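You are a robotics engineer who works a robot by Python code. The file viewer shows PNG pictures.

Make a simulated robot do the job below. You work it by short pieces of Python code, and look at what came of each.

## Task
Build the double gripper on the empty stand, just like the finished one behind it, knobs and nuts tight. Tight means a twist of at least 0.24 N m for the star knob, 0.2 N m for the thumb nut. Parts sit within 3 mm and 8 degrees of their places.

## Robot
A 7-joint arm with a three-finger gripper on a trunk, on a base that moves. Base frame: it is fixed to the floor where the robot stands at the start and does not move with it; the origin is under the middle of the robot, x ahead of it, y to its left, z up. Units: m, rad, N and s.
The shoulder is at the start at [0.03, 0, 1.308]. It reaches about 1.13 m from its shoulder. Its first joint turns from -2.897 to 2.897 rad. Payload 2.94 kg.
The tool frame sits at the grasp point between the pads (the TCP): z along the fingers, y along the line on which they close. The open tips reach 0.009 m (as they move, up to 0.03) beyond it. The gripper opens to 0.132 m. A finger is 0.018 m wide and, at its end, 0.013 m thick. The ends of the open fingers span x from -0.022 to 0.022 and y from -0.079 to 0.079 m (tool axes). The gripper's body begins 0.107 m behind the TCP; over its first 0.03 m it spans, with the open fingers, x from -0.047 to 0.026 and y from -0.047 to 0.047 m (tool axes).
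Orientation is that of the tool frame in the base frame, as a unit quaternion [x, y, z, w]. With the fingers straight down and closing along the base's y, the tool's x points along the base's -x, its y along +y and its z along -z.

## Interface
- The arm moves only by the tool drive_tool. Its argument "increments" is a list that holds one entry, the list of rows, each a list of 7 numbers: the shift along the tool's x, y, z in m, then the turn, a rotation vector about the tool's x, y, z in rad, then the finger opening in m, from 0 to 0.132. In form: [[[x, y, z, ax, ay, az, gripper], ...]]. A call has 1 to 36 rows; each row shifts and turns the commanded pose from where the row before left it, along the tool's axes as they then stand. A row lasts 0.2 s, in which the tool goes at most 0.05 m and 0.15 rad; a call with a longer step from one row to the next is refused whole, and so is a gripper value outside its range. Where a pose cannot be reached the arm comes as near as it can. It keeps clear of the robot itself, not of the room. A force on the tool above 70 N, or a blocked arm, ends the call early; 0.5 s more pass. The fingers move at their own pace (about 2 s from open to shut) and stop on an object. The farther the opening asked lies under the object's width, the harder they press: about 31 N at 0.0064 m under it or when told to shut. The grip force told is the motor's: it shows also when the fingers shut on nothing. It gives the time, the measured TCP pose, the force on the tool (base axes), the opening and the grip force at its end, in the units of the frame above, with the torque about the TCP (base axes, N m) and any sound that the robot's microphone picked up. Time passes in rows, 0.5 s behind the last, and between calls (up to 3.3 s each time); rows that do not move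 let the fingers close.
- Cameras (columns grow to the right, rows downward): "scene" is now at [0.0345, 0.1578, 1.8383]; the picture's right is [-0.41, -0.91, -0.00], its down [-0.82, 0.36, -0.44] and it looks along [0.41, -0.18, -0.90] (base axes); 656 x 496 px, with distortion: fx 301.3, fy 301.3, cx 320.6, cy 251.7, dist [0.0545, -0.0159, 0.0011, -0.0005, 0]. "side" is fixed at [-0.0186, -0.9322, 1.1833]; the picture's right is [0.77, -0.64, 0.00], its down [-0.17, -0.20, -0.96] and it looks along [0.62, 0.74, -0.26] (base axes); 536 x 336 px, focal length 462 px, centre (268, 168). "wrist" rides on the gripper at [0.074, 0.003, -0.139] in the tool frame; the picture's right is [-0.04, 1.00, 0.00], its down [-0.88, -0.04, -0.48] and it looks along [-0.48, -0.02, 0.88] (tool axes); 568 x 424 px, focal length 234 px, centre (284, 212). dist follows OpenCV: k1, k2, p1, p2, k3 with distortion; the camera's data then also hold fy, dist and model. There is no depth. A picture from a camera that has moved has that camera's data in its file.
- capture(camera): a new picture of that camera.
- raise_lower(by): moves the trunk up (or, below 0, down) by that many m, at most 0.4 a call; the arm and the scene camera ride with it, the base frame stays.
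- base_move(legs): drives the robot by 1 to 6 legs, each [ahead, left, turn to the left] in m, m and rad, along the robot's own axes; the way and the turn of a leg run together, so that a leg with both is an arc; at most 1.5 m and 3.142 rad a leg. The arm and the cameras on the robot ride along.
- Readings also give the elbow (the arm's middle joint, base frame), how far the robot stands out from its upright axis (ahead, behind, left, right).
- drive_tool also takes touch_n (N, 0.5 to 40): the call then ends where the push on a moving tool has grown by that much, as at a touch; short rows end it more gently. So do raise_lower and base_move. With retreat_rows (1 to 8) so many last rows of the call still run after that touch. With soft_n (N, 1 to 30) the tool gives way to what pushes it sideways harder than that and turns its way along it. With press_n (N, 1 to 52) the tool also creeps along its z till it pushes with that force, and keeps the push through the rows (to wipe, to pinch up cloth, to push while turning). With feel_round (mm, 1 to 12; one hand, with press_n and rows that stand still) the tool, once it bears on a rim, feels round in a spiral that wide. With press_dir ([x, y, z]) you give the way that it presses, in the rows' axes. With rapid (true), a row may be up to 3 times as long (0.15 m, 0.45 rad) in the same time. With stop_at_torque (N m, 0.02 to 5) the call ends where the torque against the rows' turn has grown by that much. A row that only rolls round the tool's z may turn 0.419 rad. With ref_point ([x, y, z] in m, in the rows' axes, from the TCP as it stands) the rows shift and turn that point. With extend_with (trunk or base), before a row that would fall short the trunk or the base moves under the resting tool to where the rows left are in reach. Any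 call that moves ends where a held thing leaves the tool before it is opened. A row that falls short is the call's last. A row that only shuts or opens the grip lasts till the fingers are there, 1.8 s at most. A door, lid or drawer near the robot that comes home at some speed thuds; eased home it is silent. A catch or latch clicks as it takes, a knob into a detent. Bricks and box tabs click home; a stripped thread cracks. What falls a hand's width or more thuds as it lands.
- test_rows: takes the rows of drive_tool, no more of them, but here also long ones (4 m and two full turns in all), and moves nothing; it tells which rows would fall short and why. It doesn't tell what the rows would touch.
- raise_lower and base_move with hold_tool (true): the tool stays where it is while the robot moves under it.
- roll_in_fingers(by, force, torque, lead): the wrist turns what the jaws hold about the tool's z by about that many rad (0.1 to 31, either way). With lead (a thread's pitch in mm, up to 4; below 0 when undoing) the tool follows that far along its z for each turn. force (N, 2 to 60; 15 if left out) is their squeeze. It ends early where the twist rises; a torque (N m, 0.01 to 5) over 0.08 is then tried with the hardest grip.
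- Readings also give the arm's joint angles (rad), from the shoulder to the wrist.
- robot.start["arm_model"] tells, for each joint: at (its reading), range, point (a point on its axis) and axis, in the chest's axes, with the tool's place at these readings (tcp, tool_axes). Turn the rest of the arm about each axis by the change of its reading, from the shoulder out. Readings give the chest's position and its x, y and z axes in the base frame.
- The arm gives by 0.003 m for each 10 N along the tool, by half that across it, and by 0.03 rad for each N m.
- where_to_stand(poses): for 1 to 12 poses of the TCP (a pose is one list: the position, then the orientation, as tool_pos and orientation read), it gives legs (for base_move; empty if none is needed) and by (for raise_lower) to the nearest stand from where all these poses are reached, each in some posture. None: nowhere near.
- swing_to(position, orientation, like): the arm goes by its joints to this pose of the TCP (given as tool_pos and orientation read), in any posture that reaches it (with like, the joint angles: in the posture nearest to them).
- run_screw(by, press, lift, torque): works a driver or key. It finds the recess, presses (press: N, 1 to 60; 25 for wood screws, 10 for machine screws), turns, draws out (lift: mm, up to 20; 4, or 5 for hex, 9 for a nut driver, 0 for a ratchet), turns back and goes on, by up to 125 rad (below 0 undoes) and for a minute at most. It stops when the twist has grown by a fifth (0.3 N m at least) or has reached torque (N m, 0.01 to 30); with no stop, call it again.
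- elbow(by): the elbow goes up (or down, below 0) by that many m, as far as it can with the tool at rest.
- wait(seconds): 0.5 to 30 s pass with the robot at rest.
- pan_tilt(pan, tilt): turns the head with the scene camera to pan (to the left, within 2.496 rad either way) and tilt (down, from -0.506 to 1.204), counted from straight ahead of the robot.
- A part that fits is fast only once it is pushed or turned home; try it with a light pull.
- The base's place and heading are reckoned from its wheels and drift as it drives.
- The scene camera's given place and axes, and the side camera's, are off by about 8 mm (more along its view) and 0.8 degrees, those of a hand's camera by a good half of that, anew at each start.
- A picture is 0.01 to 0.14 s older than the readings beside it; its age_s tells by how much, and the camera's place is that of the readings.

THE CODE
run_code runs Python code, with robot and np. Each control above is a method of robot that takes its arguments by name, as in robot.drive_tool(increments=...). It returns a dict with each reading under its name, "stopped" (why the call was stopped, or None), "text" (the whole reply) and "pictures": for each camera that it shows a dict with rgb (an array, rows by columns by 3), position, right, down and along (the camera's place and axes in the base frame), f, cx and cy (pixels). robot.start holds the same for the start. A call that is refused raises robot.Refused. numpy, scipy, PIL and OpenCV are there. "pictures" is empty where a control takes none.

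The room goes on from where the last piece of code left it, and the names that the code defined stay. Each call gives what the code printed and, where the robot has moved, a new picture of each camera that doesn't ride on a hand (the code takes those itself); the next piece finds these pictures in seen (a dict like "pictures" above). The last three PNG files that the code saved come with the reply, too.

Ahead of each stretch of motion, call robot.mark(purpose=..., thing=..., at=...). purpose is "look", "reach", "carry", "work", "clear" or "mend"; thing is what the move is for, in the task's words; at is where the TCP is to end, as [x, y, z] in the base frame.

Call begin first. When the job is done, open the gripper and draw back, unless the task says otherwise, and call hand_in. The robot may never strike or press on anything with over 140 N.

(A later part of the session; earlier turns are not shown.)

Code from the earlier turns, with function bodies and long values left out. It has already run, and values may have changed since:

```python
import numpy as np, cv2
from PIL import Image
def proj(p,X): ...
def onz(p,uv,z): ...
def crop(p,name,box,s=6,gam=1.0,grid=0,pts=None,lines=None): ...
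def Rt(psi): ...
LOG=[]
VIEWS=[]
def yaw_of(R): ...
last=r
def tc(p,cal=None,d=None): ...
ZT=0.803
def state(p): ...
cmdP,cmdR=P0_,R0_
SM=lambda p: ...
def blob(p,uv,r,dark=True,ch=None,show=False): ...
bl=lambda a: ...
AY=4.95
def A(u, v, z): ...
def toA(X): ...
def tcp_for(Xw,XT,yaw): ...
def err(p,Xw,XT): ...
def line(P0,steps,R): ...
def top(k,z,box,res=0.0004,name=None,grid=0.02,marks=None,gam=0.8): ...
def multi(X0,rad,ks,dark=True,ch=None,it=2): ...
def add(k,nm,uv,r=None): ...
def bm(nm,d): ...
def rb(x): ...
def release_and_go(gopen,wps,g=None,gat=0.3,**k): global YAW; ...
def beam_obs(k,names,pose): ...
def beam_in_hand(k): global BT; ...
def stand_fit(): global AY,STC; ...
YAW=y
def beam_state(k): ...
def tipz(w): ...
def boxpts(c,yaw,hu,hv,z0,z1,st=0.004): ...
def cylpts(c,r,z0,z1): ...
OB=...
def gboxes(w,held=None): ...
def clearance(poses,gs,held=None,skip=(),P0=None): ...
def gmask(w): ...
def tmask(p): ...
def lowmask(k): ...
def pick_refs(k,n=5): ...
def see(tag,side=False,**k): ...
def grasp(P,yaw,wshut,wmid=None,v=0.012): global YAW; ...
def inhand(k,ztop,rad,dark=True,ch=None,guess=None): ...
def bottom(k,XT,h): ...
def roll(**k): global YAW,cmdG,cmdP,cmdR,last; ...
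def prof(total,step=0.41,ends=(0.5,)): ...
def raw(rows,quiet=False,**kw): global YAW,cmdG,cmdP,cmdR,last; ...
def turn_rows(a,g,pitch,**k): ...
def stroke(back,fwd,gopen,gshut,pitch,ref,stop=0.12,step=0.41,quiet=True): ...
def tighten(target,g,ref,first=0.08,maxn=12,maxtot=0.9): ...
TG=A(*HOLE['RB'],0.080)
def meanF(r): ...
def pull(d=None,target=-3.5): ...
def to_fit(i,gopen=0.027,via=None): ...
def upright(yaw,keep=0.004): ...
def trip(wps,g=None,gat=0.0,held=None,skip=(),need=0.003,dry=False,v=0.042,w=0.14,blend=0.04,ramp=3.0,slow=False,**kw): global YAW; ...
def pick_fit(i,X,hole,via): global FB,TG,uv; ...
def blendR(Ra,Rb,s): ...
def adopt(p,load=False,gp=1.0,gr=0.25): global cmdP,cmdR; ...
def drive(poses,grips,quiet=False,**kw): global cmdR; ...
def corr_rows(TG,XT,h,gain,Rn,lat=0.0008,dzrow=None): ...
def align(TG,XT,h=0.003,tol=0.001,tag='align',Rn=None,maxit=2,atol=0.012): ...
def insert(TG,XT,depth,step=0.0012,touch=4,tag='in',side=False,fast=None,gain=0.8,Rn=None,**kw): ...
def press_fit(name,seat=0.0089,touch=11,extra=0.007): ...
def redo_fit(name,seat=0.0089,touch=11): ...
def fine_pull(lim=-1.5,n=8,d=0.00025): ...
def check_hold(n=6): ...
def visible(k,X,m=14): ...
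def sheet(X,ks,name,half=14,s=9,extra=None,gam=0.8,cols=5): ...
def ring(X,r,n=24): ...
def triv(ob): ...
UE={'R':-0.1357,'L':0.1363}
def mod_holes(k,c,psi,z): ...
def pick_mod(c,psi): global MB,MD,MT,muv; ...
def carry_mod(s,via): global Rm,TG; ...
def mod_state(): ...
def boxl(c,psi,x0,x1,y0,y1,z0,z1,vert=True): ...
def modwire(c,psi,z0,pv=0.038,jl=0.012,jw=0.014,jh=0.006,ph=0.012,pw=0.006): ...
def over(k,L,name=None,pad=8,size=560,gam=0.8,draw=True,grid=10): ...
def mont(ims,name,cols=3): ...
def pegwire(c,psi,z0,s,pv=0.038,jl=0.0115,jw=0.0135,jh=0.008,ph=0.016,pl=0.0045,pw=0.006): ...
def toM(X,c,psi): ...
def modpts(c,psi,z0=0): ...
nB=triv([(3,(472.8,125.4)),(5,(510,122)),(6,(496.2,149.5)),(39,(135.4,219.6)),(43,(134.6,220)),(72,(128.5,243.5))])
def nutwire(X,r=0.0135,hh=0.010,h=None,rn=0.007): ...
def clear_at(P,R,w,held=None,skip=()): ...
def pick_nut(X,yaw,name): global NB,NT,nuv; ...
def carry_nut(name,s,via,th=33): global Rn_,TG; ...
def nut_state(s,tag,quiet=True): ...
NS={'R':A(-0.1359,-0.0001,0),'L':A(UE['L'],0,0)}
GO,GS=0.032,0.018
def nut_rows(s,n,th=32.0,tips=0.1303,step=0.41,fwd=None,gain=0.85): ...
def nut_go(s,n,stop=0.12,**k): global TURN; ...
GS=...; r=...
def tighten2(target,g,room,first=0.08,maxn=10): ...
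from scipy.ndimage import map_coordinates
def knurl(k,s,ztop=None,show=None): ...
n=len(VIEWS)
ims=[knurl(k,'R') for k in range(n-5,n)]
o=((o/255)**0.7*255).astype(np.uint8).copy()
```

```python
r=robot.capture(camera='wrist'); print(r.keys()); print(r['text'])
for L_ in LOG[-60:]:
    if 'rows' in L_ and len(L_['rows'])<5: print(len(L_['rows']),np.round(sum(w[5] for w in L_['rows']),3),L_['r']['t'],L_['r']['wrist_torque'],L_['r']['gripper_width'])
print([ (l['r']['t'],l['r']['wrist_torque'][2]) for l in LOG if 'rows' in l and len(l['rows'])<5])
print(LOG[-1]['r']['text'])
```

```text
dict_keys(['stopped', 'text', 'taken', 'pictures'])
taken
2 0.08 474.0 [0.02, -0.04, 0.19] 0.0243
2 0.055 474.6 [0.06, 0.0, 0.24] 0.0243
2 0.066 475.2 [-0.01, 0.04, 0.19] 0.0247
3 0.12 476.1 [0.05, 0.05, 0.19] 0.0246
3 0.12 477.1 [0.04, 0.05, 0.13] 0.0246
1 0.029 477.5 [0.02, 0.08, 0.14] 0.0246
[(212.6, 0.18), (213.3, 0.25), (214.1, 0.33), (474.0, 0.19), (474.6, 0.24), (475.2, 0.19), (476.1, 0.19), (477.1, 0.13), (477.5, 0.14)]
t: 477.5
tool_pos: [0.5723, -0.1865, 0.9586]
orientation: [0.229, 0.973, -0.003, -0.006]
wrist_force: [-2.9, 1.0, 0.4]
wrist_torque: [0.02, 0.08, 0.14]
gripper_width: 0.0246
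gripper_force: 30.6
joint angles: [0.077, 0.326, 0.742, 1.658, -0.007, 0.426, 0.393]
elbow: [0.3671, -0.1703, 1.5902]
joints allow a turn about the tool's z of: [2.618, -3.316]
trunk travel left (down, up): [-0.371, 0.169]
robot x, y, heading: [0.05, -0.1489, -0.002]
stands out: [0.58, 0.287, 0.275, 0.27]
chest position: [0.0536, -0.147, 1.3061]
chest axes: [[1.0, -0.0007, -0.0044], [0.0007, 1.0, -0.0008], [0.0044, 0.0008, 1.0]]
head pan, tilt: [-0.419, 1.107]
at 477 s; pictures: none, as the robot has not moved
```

```python
def knurl_edge(k,s,a0=None,a1=None,zt=0.136):
    p=VIEWS[k]; q=tc(p); X0=np.r_[NS[s][:2],ZT+zt]; uv=blob(p,proj(q,X0)[0],4.2); C=onz(q,uv,ZT+zt)
    y=yaw_of(q['R']); ang=np.radians(np.arange(y-48,y+48,0.5)); rs=np.arange(0.0110,0.0150,0.00005)
    W=C+rs[:,None,None]*np.stack([np.cos(ang),np.sin(ang),0*ang],1)[None]; U=proj(q,W.reshape(-1,3))
    f=p['f32']; g=(f[...,0]-f[...,2])/(f[...,0]+f[...,2]+1)   # brass against grey
    im=map_coordinates(f[...,0]-f[...,2],[U[:,1],U[:,0]],order=3).reshape(len(rs),len(ang))
    e=(im/im[:6].mean(0)).clip(0,1.2).sum(0)*0.05+11
    return np.degrees(ang),e
def kphase(k,s,N,zt=0.136):
    a,e=knurl_edge(k,s,zt=zt); t=np.radians(a); x=(a-a.mean())/48
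    M=np.c_[np.cos(N*t),np.sin(N*t),np.ones(len(t)),x,x*x,x**3,x**4]; w=np.hanning(len(t)+40)[20:-20]
    c=np.linalg.lstsq(M*w[:,None],e*w,rcond=None)[0]; return np.hypot(c[0],c[1]),np.degrees(np.arctan2(c[1],c[0]))/N%(360/N)
for N in(16,18,19,20,21,22,24): print(N,np.mean([kphase(k,'R',N)[0] for k in range(90,105)]).round(3))
for k in range(89,105): a,ph=kphase(k,'R',20); print(k,VIEWS[k]['tag'],'th %.1f'%(yaw_of(tc(VIEWS[k])['R'])-AY),'w',VIEWS[k]['w'],'amp %.2f phase %.1f'%(a,ph))
```

```text
16 0.047
18 0.058
19 0.058
20 0.053
21 0.045
22 0.035
24 0.016
89 nutF on th 32.9 w 0.0261 amp 0.05 phase 2.4
90 nutF s0 th -26.0 w 0.0261 amp 0.06 phase 15.3
91 nutR 2.1 th -32.3 w 0.0245 amp 0.05 phase 7.9
92 nutR 4.4 th -31.8 w 0.0249 amp 0.04 phase 6.6
93 nutR 6.6 th -32.2 w 0.0244 amp 0.05 phase 16.5
94 nutR 8.8 th -31.9 w 0.0244 amp 0.05 phase 9.1
95 nutR 11.1 th -32.3 w 0.0244 amp 0.05 phase 17.0
96 nutR 13.3 th -32.0 w 0.0244 amp 0.06 phase 5.0
97 nutR 15.6 th -31.7 w 0.0244 amp 0.06 phase 9.3
98 nutR 17.8 th -32.0 w 0.0244 amp 0.06 phase 2.0
99 nutR 20.0 th -32.3 w 0.0248 amp 0.04 phase 15.9
100 nutR 22.3 th -31.9 w 0.0248 amp 0.05 phase 11.4
101 nutR 23.4 th -31.7 w 0.0243 amp 0.05 phase 7.4
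102 nutR 24.5 th -32.2 w 0.0243 amp 0.05 phase 5.0
103 nutR 25.6 th -5.1 w 0.0243 amp 0.07 phase 12.2
104 nutR tight th -31.4 w 0.0246 amp 0.06 phase 1.6
at 477 s; pictures: none, as the robot has not moved
```

```python
prev=None
for k in range(89,105):
    a,ph=kphase(k,'R',18); print(k,VIEWS[k]['tag'],'th %.1f'%(yaw_of(tc(VIEWS[k])['R'])-AY),'w',VIEWS[k]['w'],'amp %.2f phase %.1f'%(a,ph),'' if prev is None else 'd %.1f'%((ph-prev)%20-20)); prev=ph
im=np.full((16*60,1000,3),255,np.uint8)
for i,k in enumerate(range(89,105)):
    a,e=knurl_edge(k,'R'); e=e-np.polyval(np.polyfit(a,e,3),a); cv2.polylines(im,[np.c_[(a+80)*5.5,i*60+30-e*120].astype(np.int32)],False,(0,0,0)); cv2.putText(im,str(k),(0,i*60+30),0,0.4,(255,0,0))
for a in range(-80,100,20): cv2.line(im,(int((a+80)*5.5),0),(int((a+80)*5.5),960),(200,200,255))
Image.fromarray(im).save('a.png')
```

```text
89 nutF on th 32.9 w 0.0261 amp 0.06 phase 18.2 
90 nutF s0 th -26.0 w 0.0261 amp 0.06 phase 19.2 d -19.0
91 nutR 2.1 th -32.3 w 0.0245 amp 0.06 phase 11.7 d -7.5
92 nutR 4.4 th -31.8 w 0.0249 amp 0.05 phase 10.2 d -1.4
93 nutR 6.6 th -32.2 w 0.0244 amp 0.05 phase 1.5 d -8.8
94 nutR 8.8 th -31.9 w 0.0244 amp 0.05 phase 13.1 d -8.4
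95 nutR 11.1 th -32.3 w 0.0244 amp 0.06 phase 2.1 d -11.0
96 nutR 13.3 th -32.0 w 0.0244 amp 0.07 phase 8.6 d -13.5
97 nutR 15.6 th -31.7 w 0.0244 amp 0.06 phase 13.3 d -15.3
98 nutR 17.8 th -32.0 w 0.0244 amp 0.07 phase 5.2 d -8.1
99 nutR 20.0 th -32.3 w 0.0248 amp 0.05 phase 1.1 d -4.1
100 nutR 22.3 th -31.9 w 0.0248 amp 0.05 phase 16.0 d -5.1
101 nutR 23.4 th -31.7 w 0.0243 amp 0.06 phase 11.0 d -5.0
102 nutR 24.5 th -32.2 w 0.0243 amp 0.05 phase 8.6 d -2.4
103 nutR 25.6 th -5.1 w 0.0243 amp 0.07 phase 13.6 d -15.0
104 nutR tight th -31.4 w 0.0246 amp 0.06 phase 4.2 d -9.5
at 477 s; pictures: a.png
```

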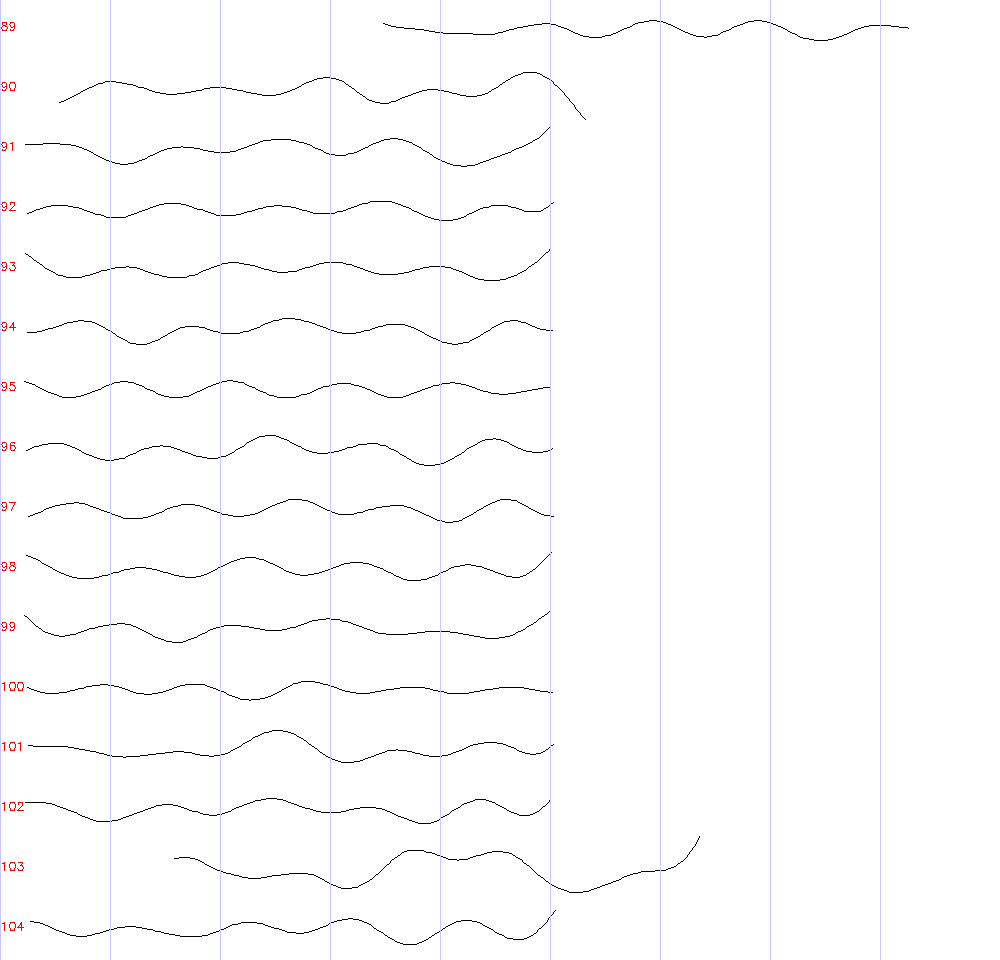

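```python
def nut_final(s,stop=0.26,th=10,tips=0.1272,a=0.36,step=0.03):
    rows,_=nut_rows(s,1,th=th,tips=0.1300); i=[j for j,w in enumerate(rows) if w[6]==GS][0]; rows=rows[:i]
    rows[-1][2]+=0.0; rows+=[[0,0,0.1300-tips,0,0,0,GO],[0,0,0,0,0,0,0.0]]+[[0,0,0,0,0,step,0.0]]*int(round(a/step))
    r=raw(rows,quiet=True,stop_at_torque=stop)
    print('t',r['t'],len(rows),'F',r['wrist_force'],'T',r['wrist_torque'],'w',r['gripper_width'],r['gripper_force'],r['stopped'],[l for l in r['text'].split('\n') if 'sound' in l or 'heard' in l])
    p,XT=nut_state(s,'nut%s final'%s); print('  knurl',np.round(kphase(len(VIEWS)-1,s,18),2)); return r
print(np.round(nut_rows('R',1,th=10,tips=0.13)[0][:5],4))
for th in(12,10,0,-10,-13): print(th,clear_at(A(UE['R'],0,0.1262+0.0307),Rt(AY+th),0.032,skip=('bstudR',))[:2])
r=nut_final('R'); crop(VIEWS[-1],'a.png',(210,110,360,260),6,0.8,10)
```

```text
[[ 0.      0.      0.      0.      0.      0.      0.032 ]
 [ 0.      0.      0.0004  0.      0.     -0.14    0.032 ]
 [ 0.      0.      0.      0.      0.     -0.2061  0.032 ]
 [ 0.      0.      0.      0.      0.     -0.2061  0.032 ]
 [ 0.      0.      0.      0.      0.     -0.17    0.032 ]]
12 [('modRon', 1.0), ('fRB', 27.2)]
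10 [('modRon', 1.7), ('fRB', 27.6)]
0 [('modRon', 4.9), ('fRB', 30.0)]
-10 [('modRon', 1.7), ('fRF', 27.5)]
-13 [('modRon', 0.7), ('fRF', 27.0)]
t 484.8 19 F [-3.4, 1.4, 1.5] T [0.1, 0.08, 0.05] w 0.0246 30.9 stopped in row 19: the torque grew by the amount asked; the commanded pose is now the measured one []
  nutR final th -10.1 stud in tool [-1.07 -0.32] tips 126.9 nut top 135.1 miss px [0.2 0. ] tilt [-0.013  0.002]
  knurl [ 0.04 11.74]
at 485 s; pictures: scene, side, a.png
```

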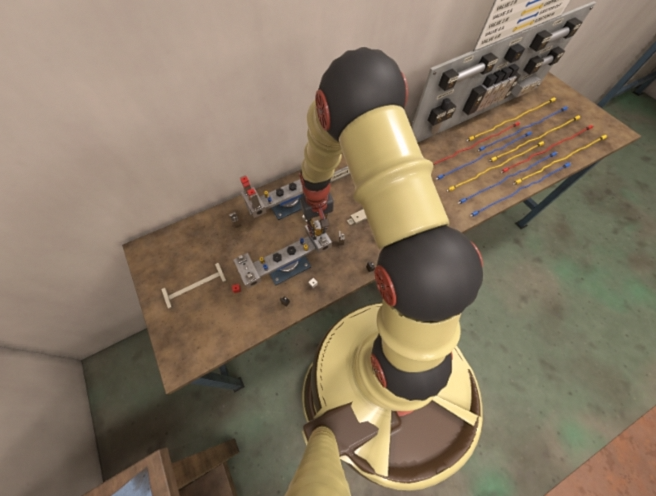

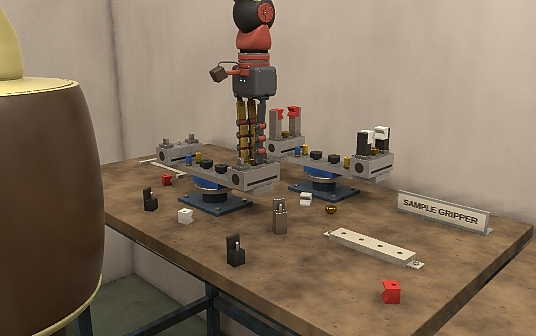

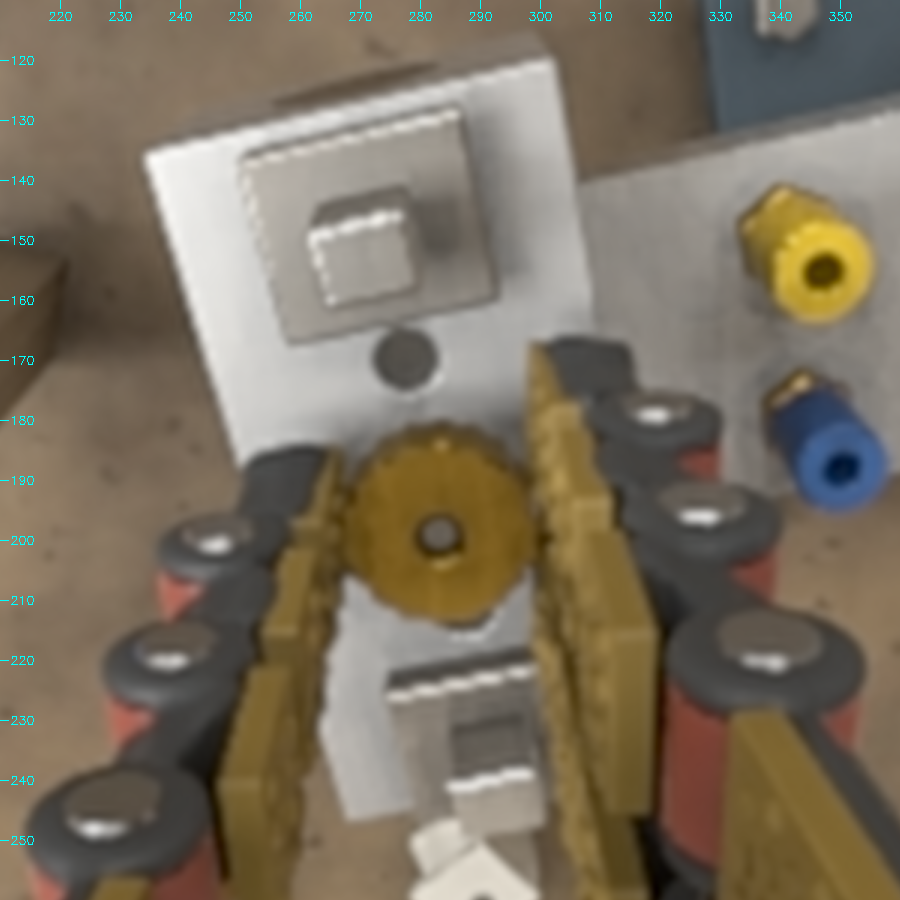

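```python
def kphase2(k,s,N=18,zt=0.136,dz=0.0095,half=38,ret=False):
    p=VIEWS[k]; q=tc(p); X0=np.r_[NS[s][:2],ZT+zt]; uv=blob(p,proj(q,X0)[0],4.2); C=onz(q,uv,ZT+zt)-[0,0,dz]
    y=yaw_of(q['R'])+180; a=np.arange(y-half,y+half,0.5); t=np.radians(a); rs=np.arange(0.0115,0.0150,0.00005)
    W=C+rs[:,None,None]*np.stack([np.cos(t),np.sin(t),0*t],1)[None]; U=proj(q,W.reshape(-1,3))
    im=map_coordinates(p['f32'][...,2],[U[:,1],U[:,0]],order=3).reshape(len(rs),len(t))
    e=(1-im/im[-8:].mean(0)).sum(0)*0.05; x=(a-a.mean())/half
    M=np.c_[np.cos(N*t),np.sin(N*t),np.ones(len(t)),x,x*x,x**3]; w=np.hanning(len(t)+40)[20:-20]
    c=np.linalg.lstsq(M*w[:,None],e*w,rcond=None)[0]
    return np.hypot(c[0],c[1]),np.degrees(np.arctan2(c[1],c[0]))/N%(360/N)
for k in range(89,106): print(k,VIEWS[k]['tag'],'th %.1f'%(yaw_of(tc(VIEWS[k])['R'])-AY),np.round(kphase(k,'R',18),2),np.round(kphase2(k,'R'),2))
mont([top(k,ZT+0.1265,(NS['R'][0]-0.02,NS['R'][0]+0.02,NS['R'][1]-0.02,NS['R'][1]+0.02),0.00007,grid=0)[:570,:570] for k in range(103,106)],'b.png')
```

```text
89 nutF on th 32.9 [ 0.06 18.2 ] [ 0.15 17.87]
90 nutF s0 th -26.0 [ 0.06 19.17] [ 0.15 18.69]
91 nutR 2.1 th -32.3 [ 0.06 11.69] [ 0.15 10.72]
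92 nutR 4.4 th -31.8 [ 0.05 10.25] [0.13 9.33]
93 nutR 6.6 th -32.2 [0.05 1.48] [0.11 1.14]
94 nutR 8.8 th -31.9 [ 0.05 13.11] [ 0.13 14.65]
95 nutR 11.1 th -32.3 [0.06 2.09] [0.14 3.29]
96 nutR 13.3 th -32.0 [0.07 8.58] [0.15 9.86]
97 nutR 15.6 th -31.7 [ 0.06 13.29] [ 0.17 15.11]
98 nutR 17.8 th -32.0 [0.07 5.16] [0.13 7.08]
99 nutR 20.0 th -32.3 [0.05 1.11] [0.15 0.87]
100 nutR 22.3 th -31.9 [ 0.05 15.96] [ 0.14 15.63]
101 nutR 23.4 th -31.7 [ 0.06 11.01] [ 0.1  13.14]
102 nutR 24.5 th -32.2 [0.05 8.63] [ 0.09 10.21]
103 nutR 25.6 th -5.1 [ 0.07 13.64] [ 0.13 12.79]
104 nutR tight th -31.4 [0.06 4.18] [0.11 4.9 ]
105 nutR final th -10.1 [ 0.04 11.74] [ 0.13 10.38]
at 485 s; pictures: b.png
```

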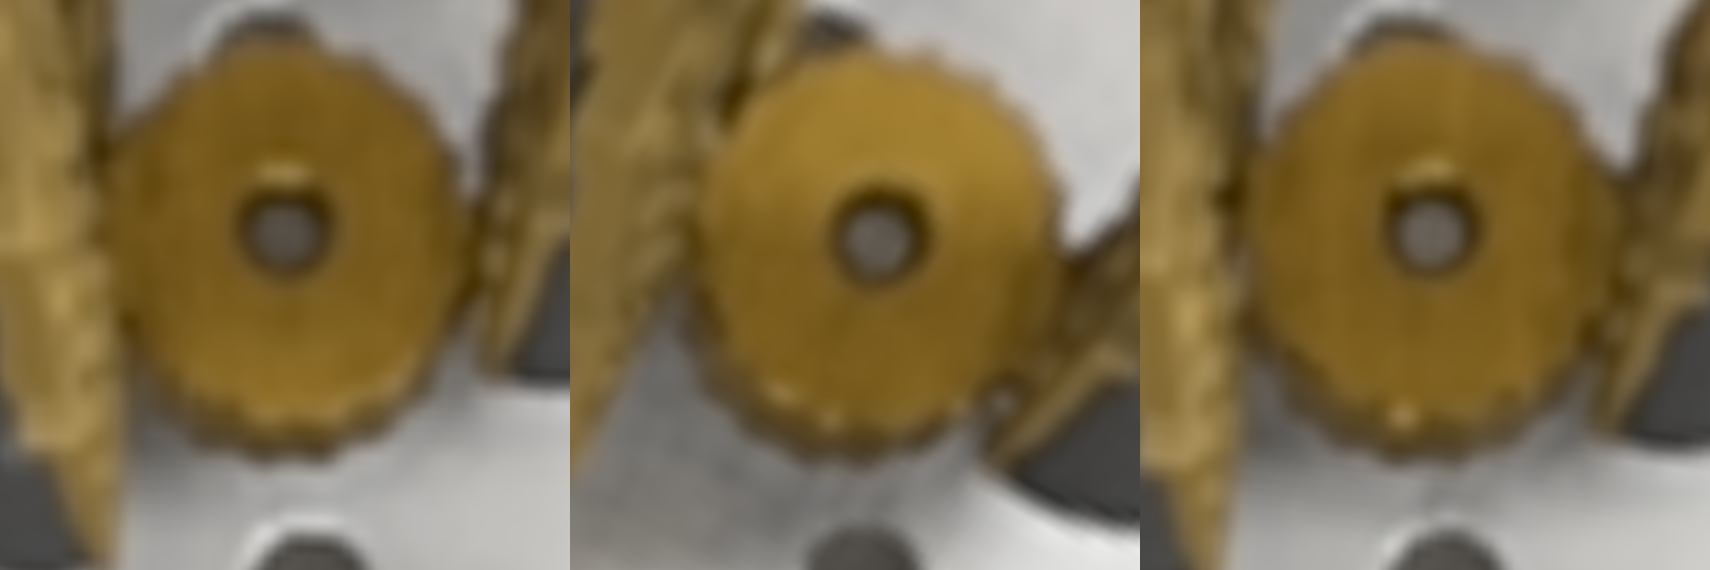

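```python
adopt(VIEWS[-1],True,gr=1.0)
robot.mark(purpose='clear',thing='thumb nut',at=(cmdP+[0,0,0.04]).tolist())
drive([(cmdP,cmdR)],0.033,quiet=True)
OB['nutRon']=cylpts(NS['R'],0.013,0.127,0.136); del OB['bstudR']
K=np.r_[nB[:2],ZT+0.0387]
robot.mark(purpose='reach',thing='thumb nut',at=K.tolist())
trip([(cmdP+[0,0,0.045],cmdR),([0.685,-0.265,0.985],0),(K+[-0.004,0,0.075],2),(K+[-0.001,0,0.018],2)],g=0.042,gat=0.3,blend=0.028,need=0.001,v=0.036,ramp=4.0)
p=see('over nutB'); k=len(VIEWS)-1; q=tc(p)
uv=blob(p,proj(q,nB)[0],3.8,show=True); X=onz(q,uv,ZT+0.0161); print(X,(X-nB)*1e3)
crop(p,'a.png',(190,100,380,270),5,0.8,10,pts=[uv],lines=[proj(q,ring(X,0.013))])
```

```text
rows 13 clear [('modRon', 2.2, 0), ('nutRon', 3.4, 0), ('sampleR', 11.1, 12), ('nutB', 12.3, 12), ('fRF', 28.5, 0)]
t 489.8 pos [ 0.7199 -0.2731  0.8517] yaw 2.29 tilt [-0.004   0.0019] F [0.2, 0.3, 0.5] T [0.0, -0.01, -0.03] w 0.0416 gf 0.0 stop None
   cmd-meas mm [1.  0.2 3.2] rot [-0.0019 -0.004  -0.0051] j [0.194, 0.826, 0.593, 1.159, 0.007, 0.559, -0.239] chest [0.0558, -0.1491, 1.3059]
   > joints allow a turn about the tool's z of: [3.142, -2.618]
view 106 over nutB cam in tool [ 0.0741  0.0038 -0.1396] [-0.3842 -0.4012  1.58  ]
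  loc 106 refs [3, 20, 7, 23, 89] n 1076 d [ 0.3  -0.71 -0.51  0.85 -0.54 -1.  ] mad 0.08 sd [0.02 0.02 0.01 0.08 0.21 0.07]
  true [ 0.7205 -0.273   0.852 ] yaw 2.07 tilt [-0.0005  0.004 ] | cmd-true mm [0.37 0.16 2.85] mrad [-4.  -0.5 -1.2]
   blob [283.16 191.57   3.78   0.02  -0.13] mad 0.12
[ 0.72161361 -0.27307014  0.81426665] [-0.26989878 -0.19679572 -0.14297372]
at 490 s; pictures: scene, side, a.png
```

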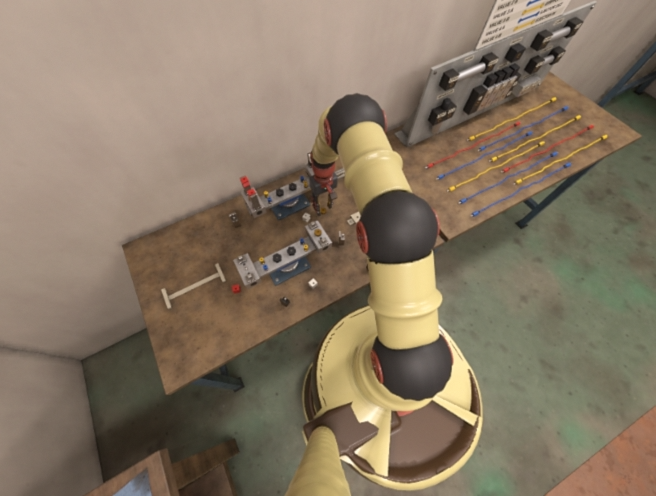

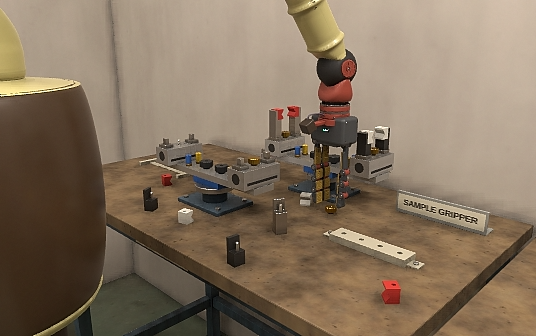

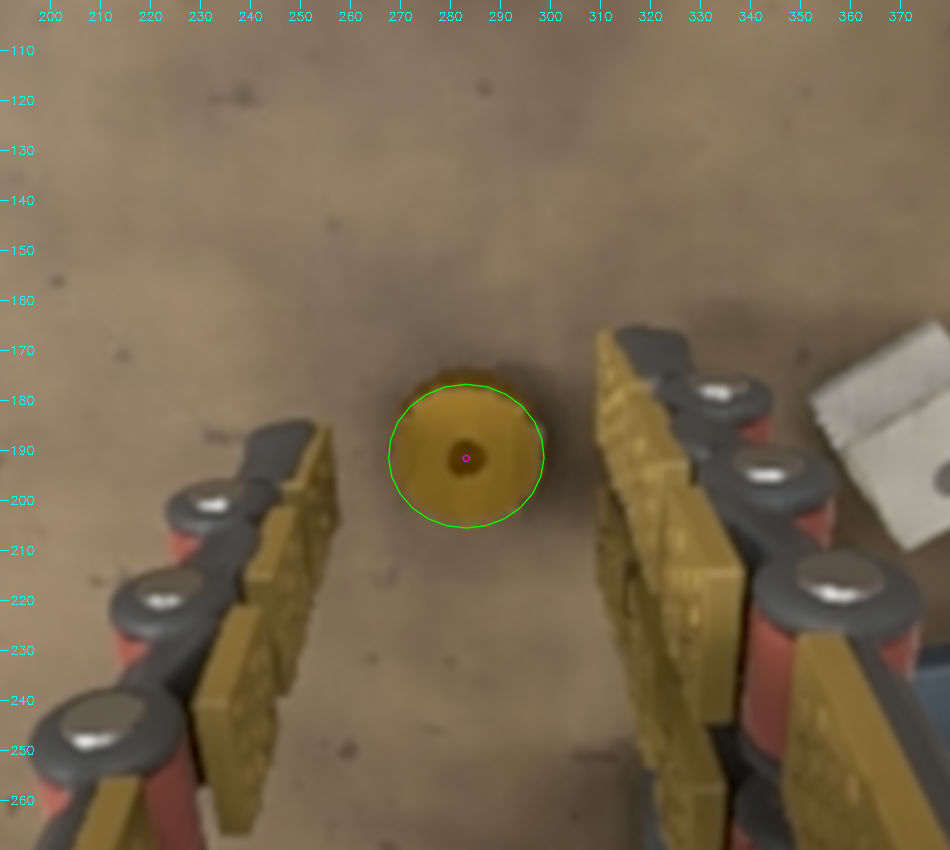

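```python
pick_nut(X,2,'nutB')
```

```text
t 491.5 pos [ 0.7228 -0.2741  0.8373] yaw 2.06 tilt [-0.0041  0.0039] F [0.4, 0.5, -0.6] T [0.01, -0.02, 0.0] w 0.0245 gf 30.6 stop None
   cmd-meas mm [-1.2  0.4 -0.4] rot [-0.0029 -0.0039 -0.0011] j [0.195, 0.862, 0.59, 1.133, 0.007, 0.557, -0.237] chest [0.0557, -0.1491, 1.3059]
   > joints allow a turn about the tool's z of: [3.142, -2.618]
view 107 nutB gripped cam in tool [ 0.074   0.003  -0.1391] [-0.3824 -0.3998  1.5759]
  loc 107 refs [106, 3, 20, 7, 23] n 1180 d [-0.55  0.32 -0.09  0.61  1.2  -1.09] mad 0.06 sd [0.01 0.02 0.01 0.07 0.18 0.06]
  true [ 0.7224 -0.2737  0.8374] yaw 2.07 tilt [-0.0041  0.0044] | cmd-true mm [-0.78  0.02 -0.54] mrad [-3.4 -3.9 -1.2]
   blob [283.99 197.23   3.93   0.32  -0.07] mad 0.09
  in hand mm [ 0.29  0.49 23.14] uv [283.99 197.23]
at 492 s; pictures: scene, side, a.png
```

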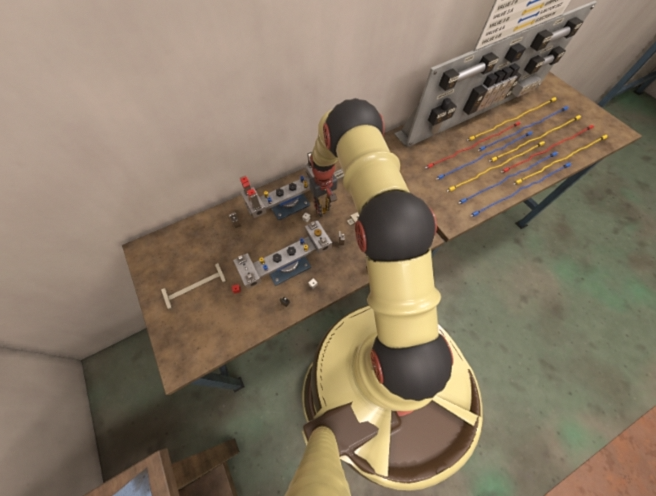

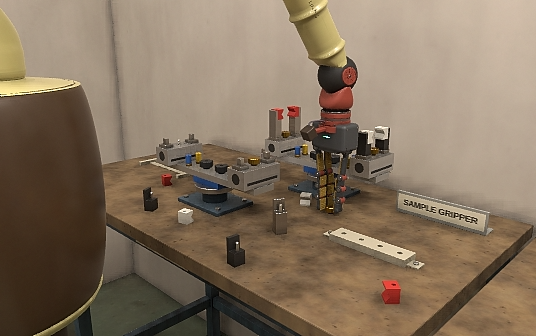

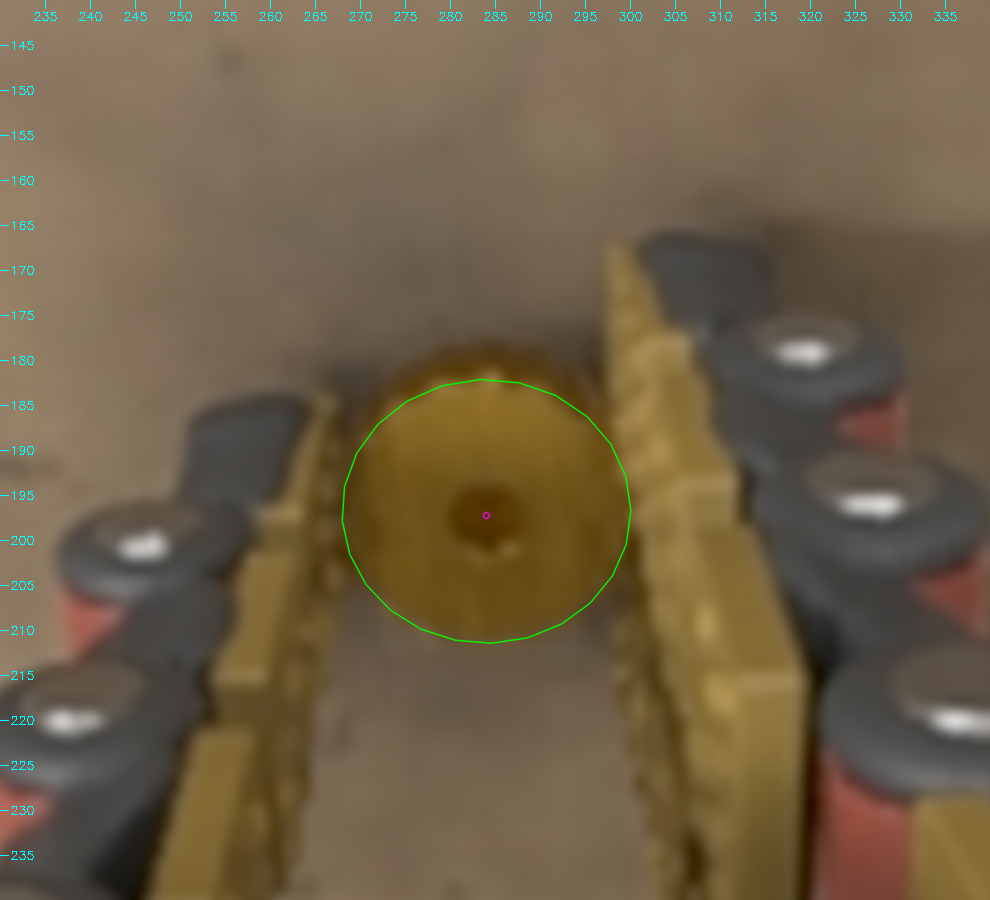

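```python
carry_nut('nutB','L',[([0.69,-0.23,1.0],6),([0.575,0.04,1.025],32)],th=31.5)
```

```text
rows 26 clear [('bstudL', 4.5, 25), ('modLon', 7.0, 25), ('sampleR', 9.8, 0), ('whB', 36.6, 0), ('modRon', 43.8, 9)]
t 497.8 pos [0.5487 0.0847 0.9783] yaw 36.36 tilt [ 0.0025 -0.0013] F [0.6, 0.1, -0.5] T [-0.01, -0.01, 0.0] w 0.0245 gf 30.9 stop None
   cmd-meas mm [ 1.2  0.4 -1.4] rot [ 0.0013  0.0025 -0.0004] j [-0.461, 0.337, 0.707, 1.609, -0.002, 0.482, -0.171] chest [0.055, -0.1451, 1.3069]
   > joints allow a turn about the tool's z of: [3.142, -2.793]
view 108 nutB pre cam in tool [ 0.073   0.0033 -0.1395] [-0.3803 -0.3984  1.578 ]
  loc 108 refs [63, 29, 27, 85, 19] n 1654 d [-0.11  0.23  0.02  2.13 -0.13 -0.99] mad 0.07 sd [0.03 0.03 0.02 0.1  0.11 0.04]
  true [0.5491 0.0857 0.9787] yaw 36.27 tilt [0.0018 0.0001] | cmd-true mm [ 0.76 -0.56 -1.83] mrad [-0.1  1.8  1.2]
  part - target mm [-0.69  0.56  6.83]
  slip px [-0.01  0.28]
at 498 s; pictures: scene, side, a.png
```

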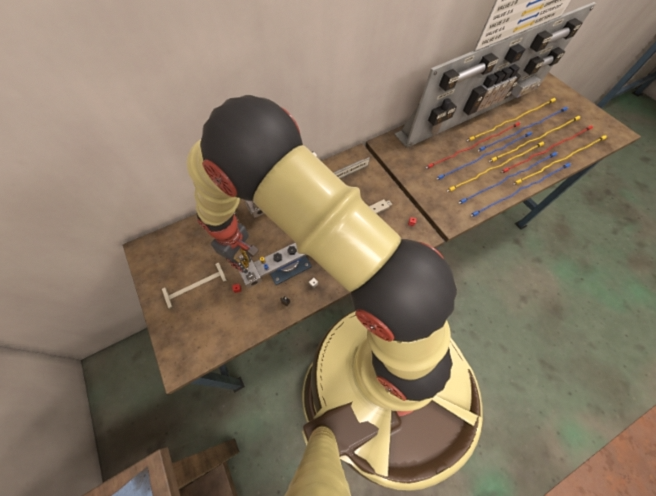

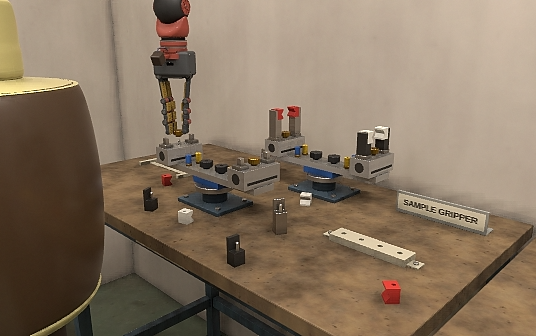

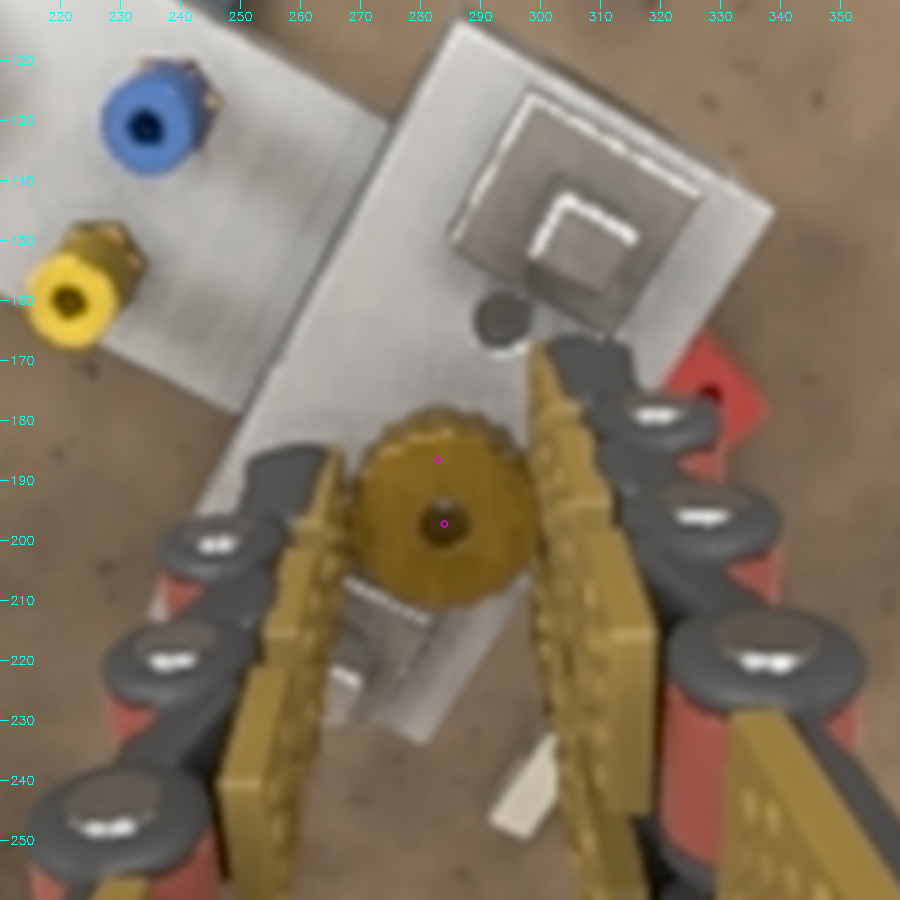

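```python
p,e=insert(TG,NB,0.0125,step=0.0011,touch=4,tag='nutB on',gain=0.7)
print('nut bottom z',toA(tc(p)['P']+tc(p)['R']@NB)*1e3,' slip px',(blob(p,nuv,4.2)-nuv).round(2))
crop(p,'a.png',(210,110,360,260),6,0.8,10,pts=[nuv,proj(tc(p),TG)[0]])
```

```text
t 501.6 pos [0.5493 0.0849 0.9605] yaw 36.36 tilt [ 0.0025 -0.0013] F [0.0, -2.0, -1.1] T [0.0, -0.04, 0.02] w 0.0245 gf 30.5 stop stopped in row 17: the force on the tool changed by as much as was asked; the commanded pose now lies on the row's line, as far along as the tool got
   cmd-meas mm [ 0.3  0.4 -1.4] rot [ 0.0013  0.0021 -0.0007] j [-0.459, 0.367, 0.719, 1.593, -0.003, 0.457, -0.173] chest [0.0552, -0.1455, 1.3069]
   > joints allow a turn about the tool's z of: [3.142, -2.793]
   > stopped in row 17: the force on the tool changed by as much as was asked; the commanded pose now lies on the row's line, as far along as the tool got
view 109 nutB on cam in tool [ 0.0745  0.0032 -0.14  ] [-0.3814 -0.3986  1.5792]
  loc 109 refs [108, 63, 29, 27, 85] n 2249 d [0.97 0.14 0.13 0.85 0.69 0.43] mad 0.06 sd [0.02 0.02 0.01 0.08 0.09 0.04]
  true [0.5497 0.0849 0.9616] yaw 36.29 tilt [ 0.0011 -0.    ] | cmd-true mm [-0.36  0.03 -1.11] mrad [-0.2  0.2  0.8]
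  part - target mm [ -0.16  -0.24 -10.3 ]
nut bottom z [136.07727477  -0.1798325  124.20256771]  slip px [0.   0.16]
at 502 s; pictures: scene, side, a.png
```

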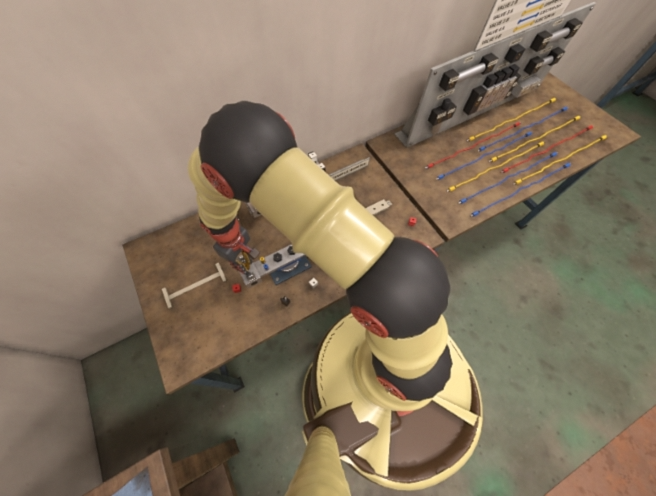

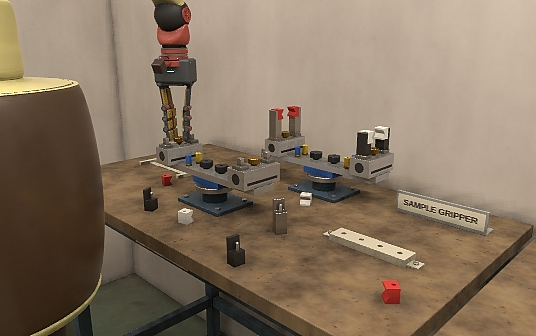

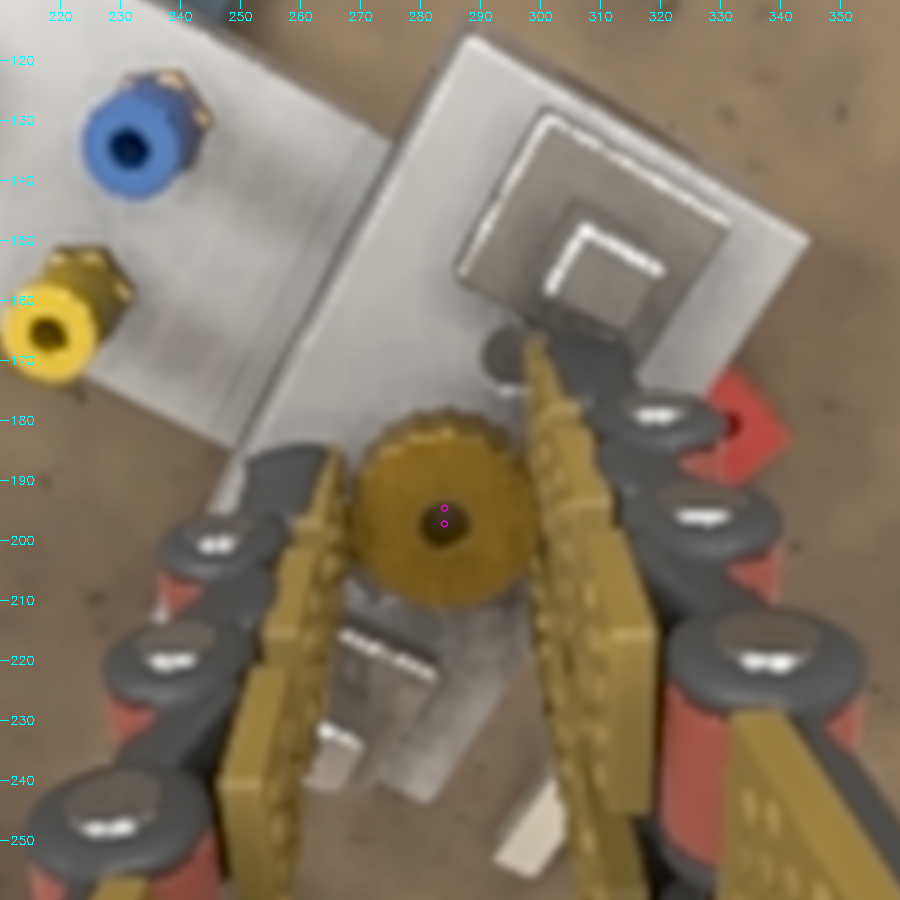

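```python
NS['L']=A(0.1362,-0.0001,0); GS=0.018
robot.mark(purpose='work',thing='thumb nut',at=(cmdP-[0,0,0.004]).tolist())
rows=[[0,0,0.0007,0,0,0,0.012]]+turn_rows(1.10,0.012,0.001,step=0.3)
r=raw(rows,stop_at_torque=0.12,ref_point=[float(x) for x in NT]); TURN=1.10
p,XT=nut_state('L','nutB s0')
for i in range(4):
    if r['stopped'] or np.linalg.norm(XT[:2])>0.0018: break
    r=nut_go('L',3 if i else 2,tips=0.1305); q=tc(VIEWS[-1]); XT=(np.r_[NS['L'][:2],ZT+0.134]-q['P'])@q['R']
crop(VIEWS[-1],'a.png',(210,110,360,260),6,0.8,10)
```

```text
t 503.2 pos [0.5481 0.084  0.9618] yaw -26.60 tilt [-0.0039  0.0009] F [-0.1, -1.4, -0.4] T [0.07, -0.07, 0.0] w 0.0245 gf 31.0 stop None
   cmd-meas mm [0. 0. 0.] rot [0. 0. 0.] j [-0.459, 0.368, 0.717, 1.593, 0.003, 0.461, 0.918] chest [0.0551, -0.1454, 1.3069]
   > joints allow a turn about the tool's z of: [2.094, -3.84]
  nutB s0 th -31.5 stud in tool [-0.21  0.31] tips 132.5 nut top 139.4 miss px [0.4 0. ] tilt [-0.002  0.   ]
t 510.6 turn 3.3 F [-1.6, 5.9, -0.4] T [0.03, -0.02, 0.02] w 0.0245 29.7 None []
  nutL 3.3 th -32.2 stud in tool [-0.93 -0.29] tips 130.2 nut top 139.0 miss px [ 0.3 -0. ] tilt [-0.002  0.001]
t 522.0 turn 6.7 F [-3.1, 0.2, -0.3] T [-0.05, 0.06, 0.01] w 0.025 29.6 None []
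  nutL 6.7 th -31.9 stud in tool [-0.14  0.45] tips 131.1 nut top 138.0 miss px [ 0.2 -0. ] tilt [ 0. -0.]
t 532.9 turn 10.0 F [1.4, 1.8, 1.6] T [0.02, -0.02, 0.04] w 0.0244 29.7 None []
  nutL 10.0 th -31.7 stud in tool [0.33 0.02] tips 129.3 nut top 137.5 miss px [0.3 0. ] tilt [ 0.005 -0.002]
t 543.5 turn 13.4 F [-1.1, 4.0, 0.5] T [0.06, 0.07, 0.03] w 0.0244 29.0 None []
  nutL 13.4 th -32.2 stud in tool [-0.95 -0.09] tips 130.2 nut top 137.1 miss px [ 0.3 -0. ] tilt [-0.002 -0.001]
at 544 s; pictures: scene, side, a.png
```

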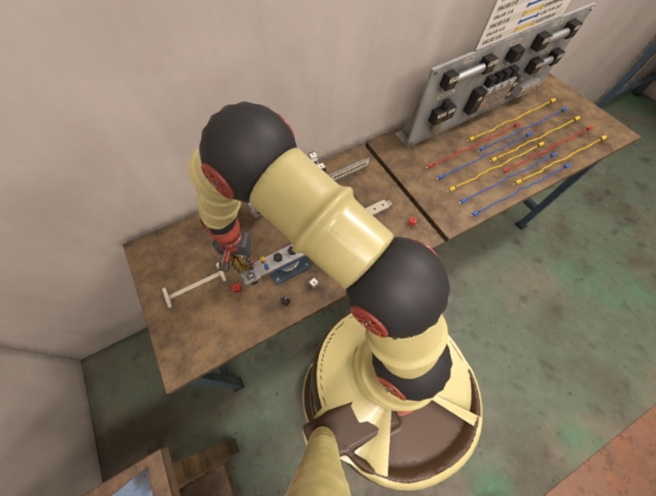

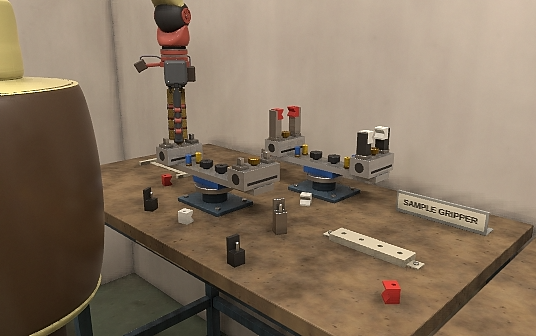

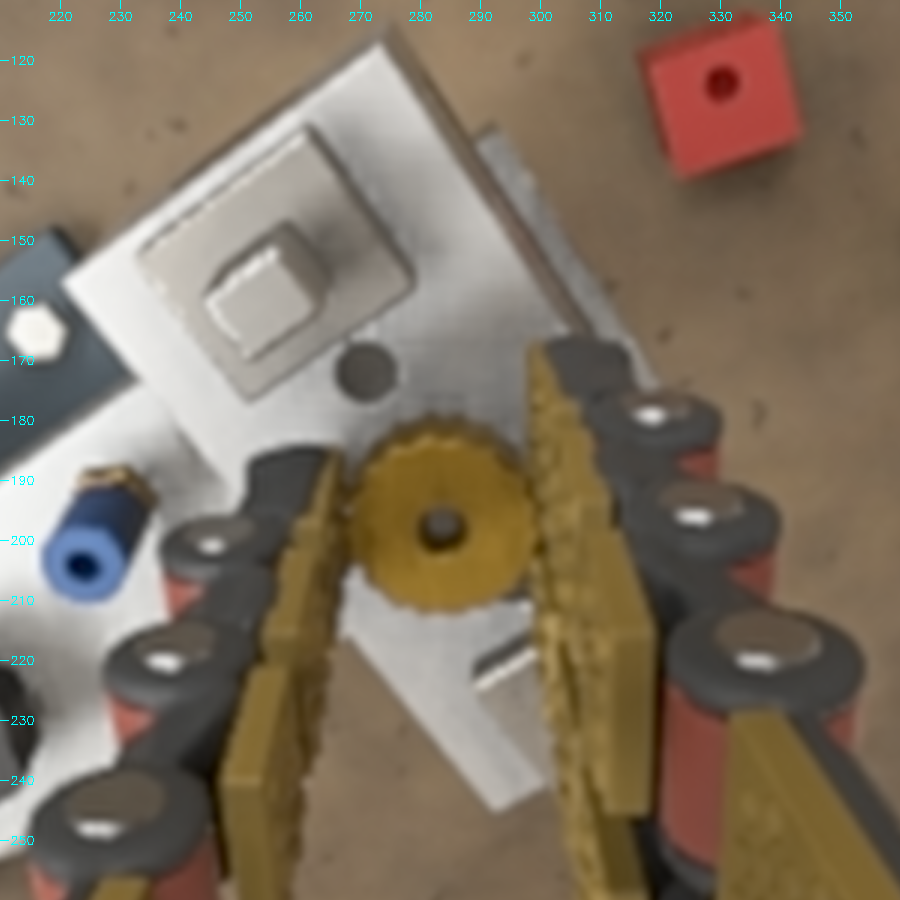

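```python
for n_,tp in((3,0.1305),(3,0.1303),(3,0.1300),(1,0.1293)):
    r=nut_go('L',n_,tips=tp,stop=0.1,step=0.41 if n_>1 else 0.28); q=tc(VIEWS[-1]); XT=(np.r_[NS['L'][:2],ZT+0.134]-q['P'])@q['R']
    if r['stopped'] or np.linalg.norm(XT[:2])>0.0018: break
print(np.round(kphase(len(VIEWS)-1,'L',18),2),np.round(kphase2(len(VIEWS)-1,'L'),2))
```

```text
t 554.0 turn 16.7 F [-2.6, 3.7, 0.6] T [0.11, 0.08, 0.0] w 0.0244 29.5 None []
  nutL 16.7 th -32.1 stud in tool [-0.17  0.42] tips 130.4 nut top 136.3 miss px [ 0.3 -0. ] tilt [-0.003 -0.001]
t 564.5 turn 20.1 F [-1.0, 1.2, 3.5] T [-0.05, 0.04, -0.04] w 0.0248 30.5 None []
  nutL 20.1 th -32.2 stud in tool [-0.07  0.4 ] tips 131.2 nut top 135.9 miss px [ 0.3 -0. ] tilt [ 0.002 -0.   ]
t 575.7 turn 23.4 F [2.6, 1.5, -0.1] T [0.06, -0.06, 0.01] w 0.0243 29.4 None []
  nutL 23.4 th -31.7 stud in tool [ 0.38 -0.06] tips 130.2 nut top 135.3 miss px [ 0.3 -0. ] tilt [ 0.001 -0.001]
t 579.8 turn 24.6 F [-4.1, 2.0, -0.8] T [0.12, 0.08, 0.0] w 0.025 29.8 None []
  nutL 24.6 th -32.1 stud in tool [-0.77  0.31] tips 129.4 nut top 134.9 miss px [0.2 0. ] tilt [ 0.    -0.001]
[0.05 0.88] [ 0.16 18.95]
at 580 s; pictures: scene, side
```

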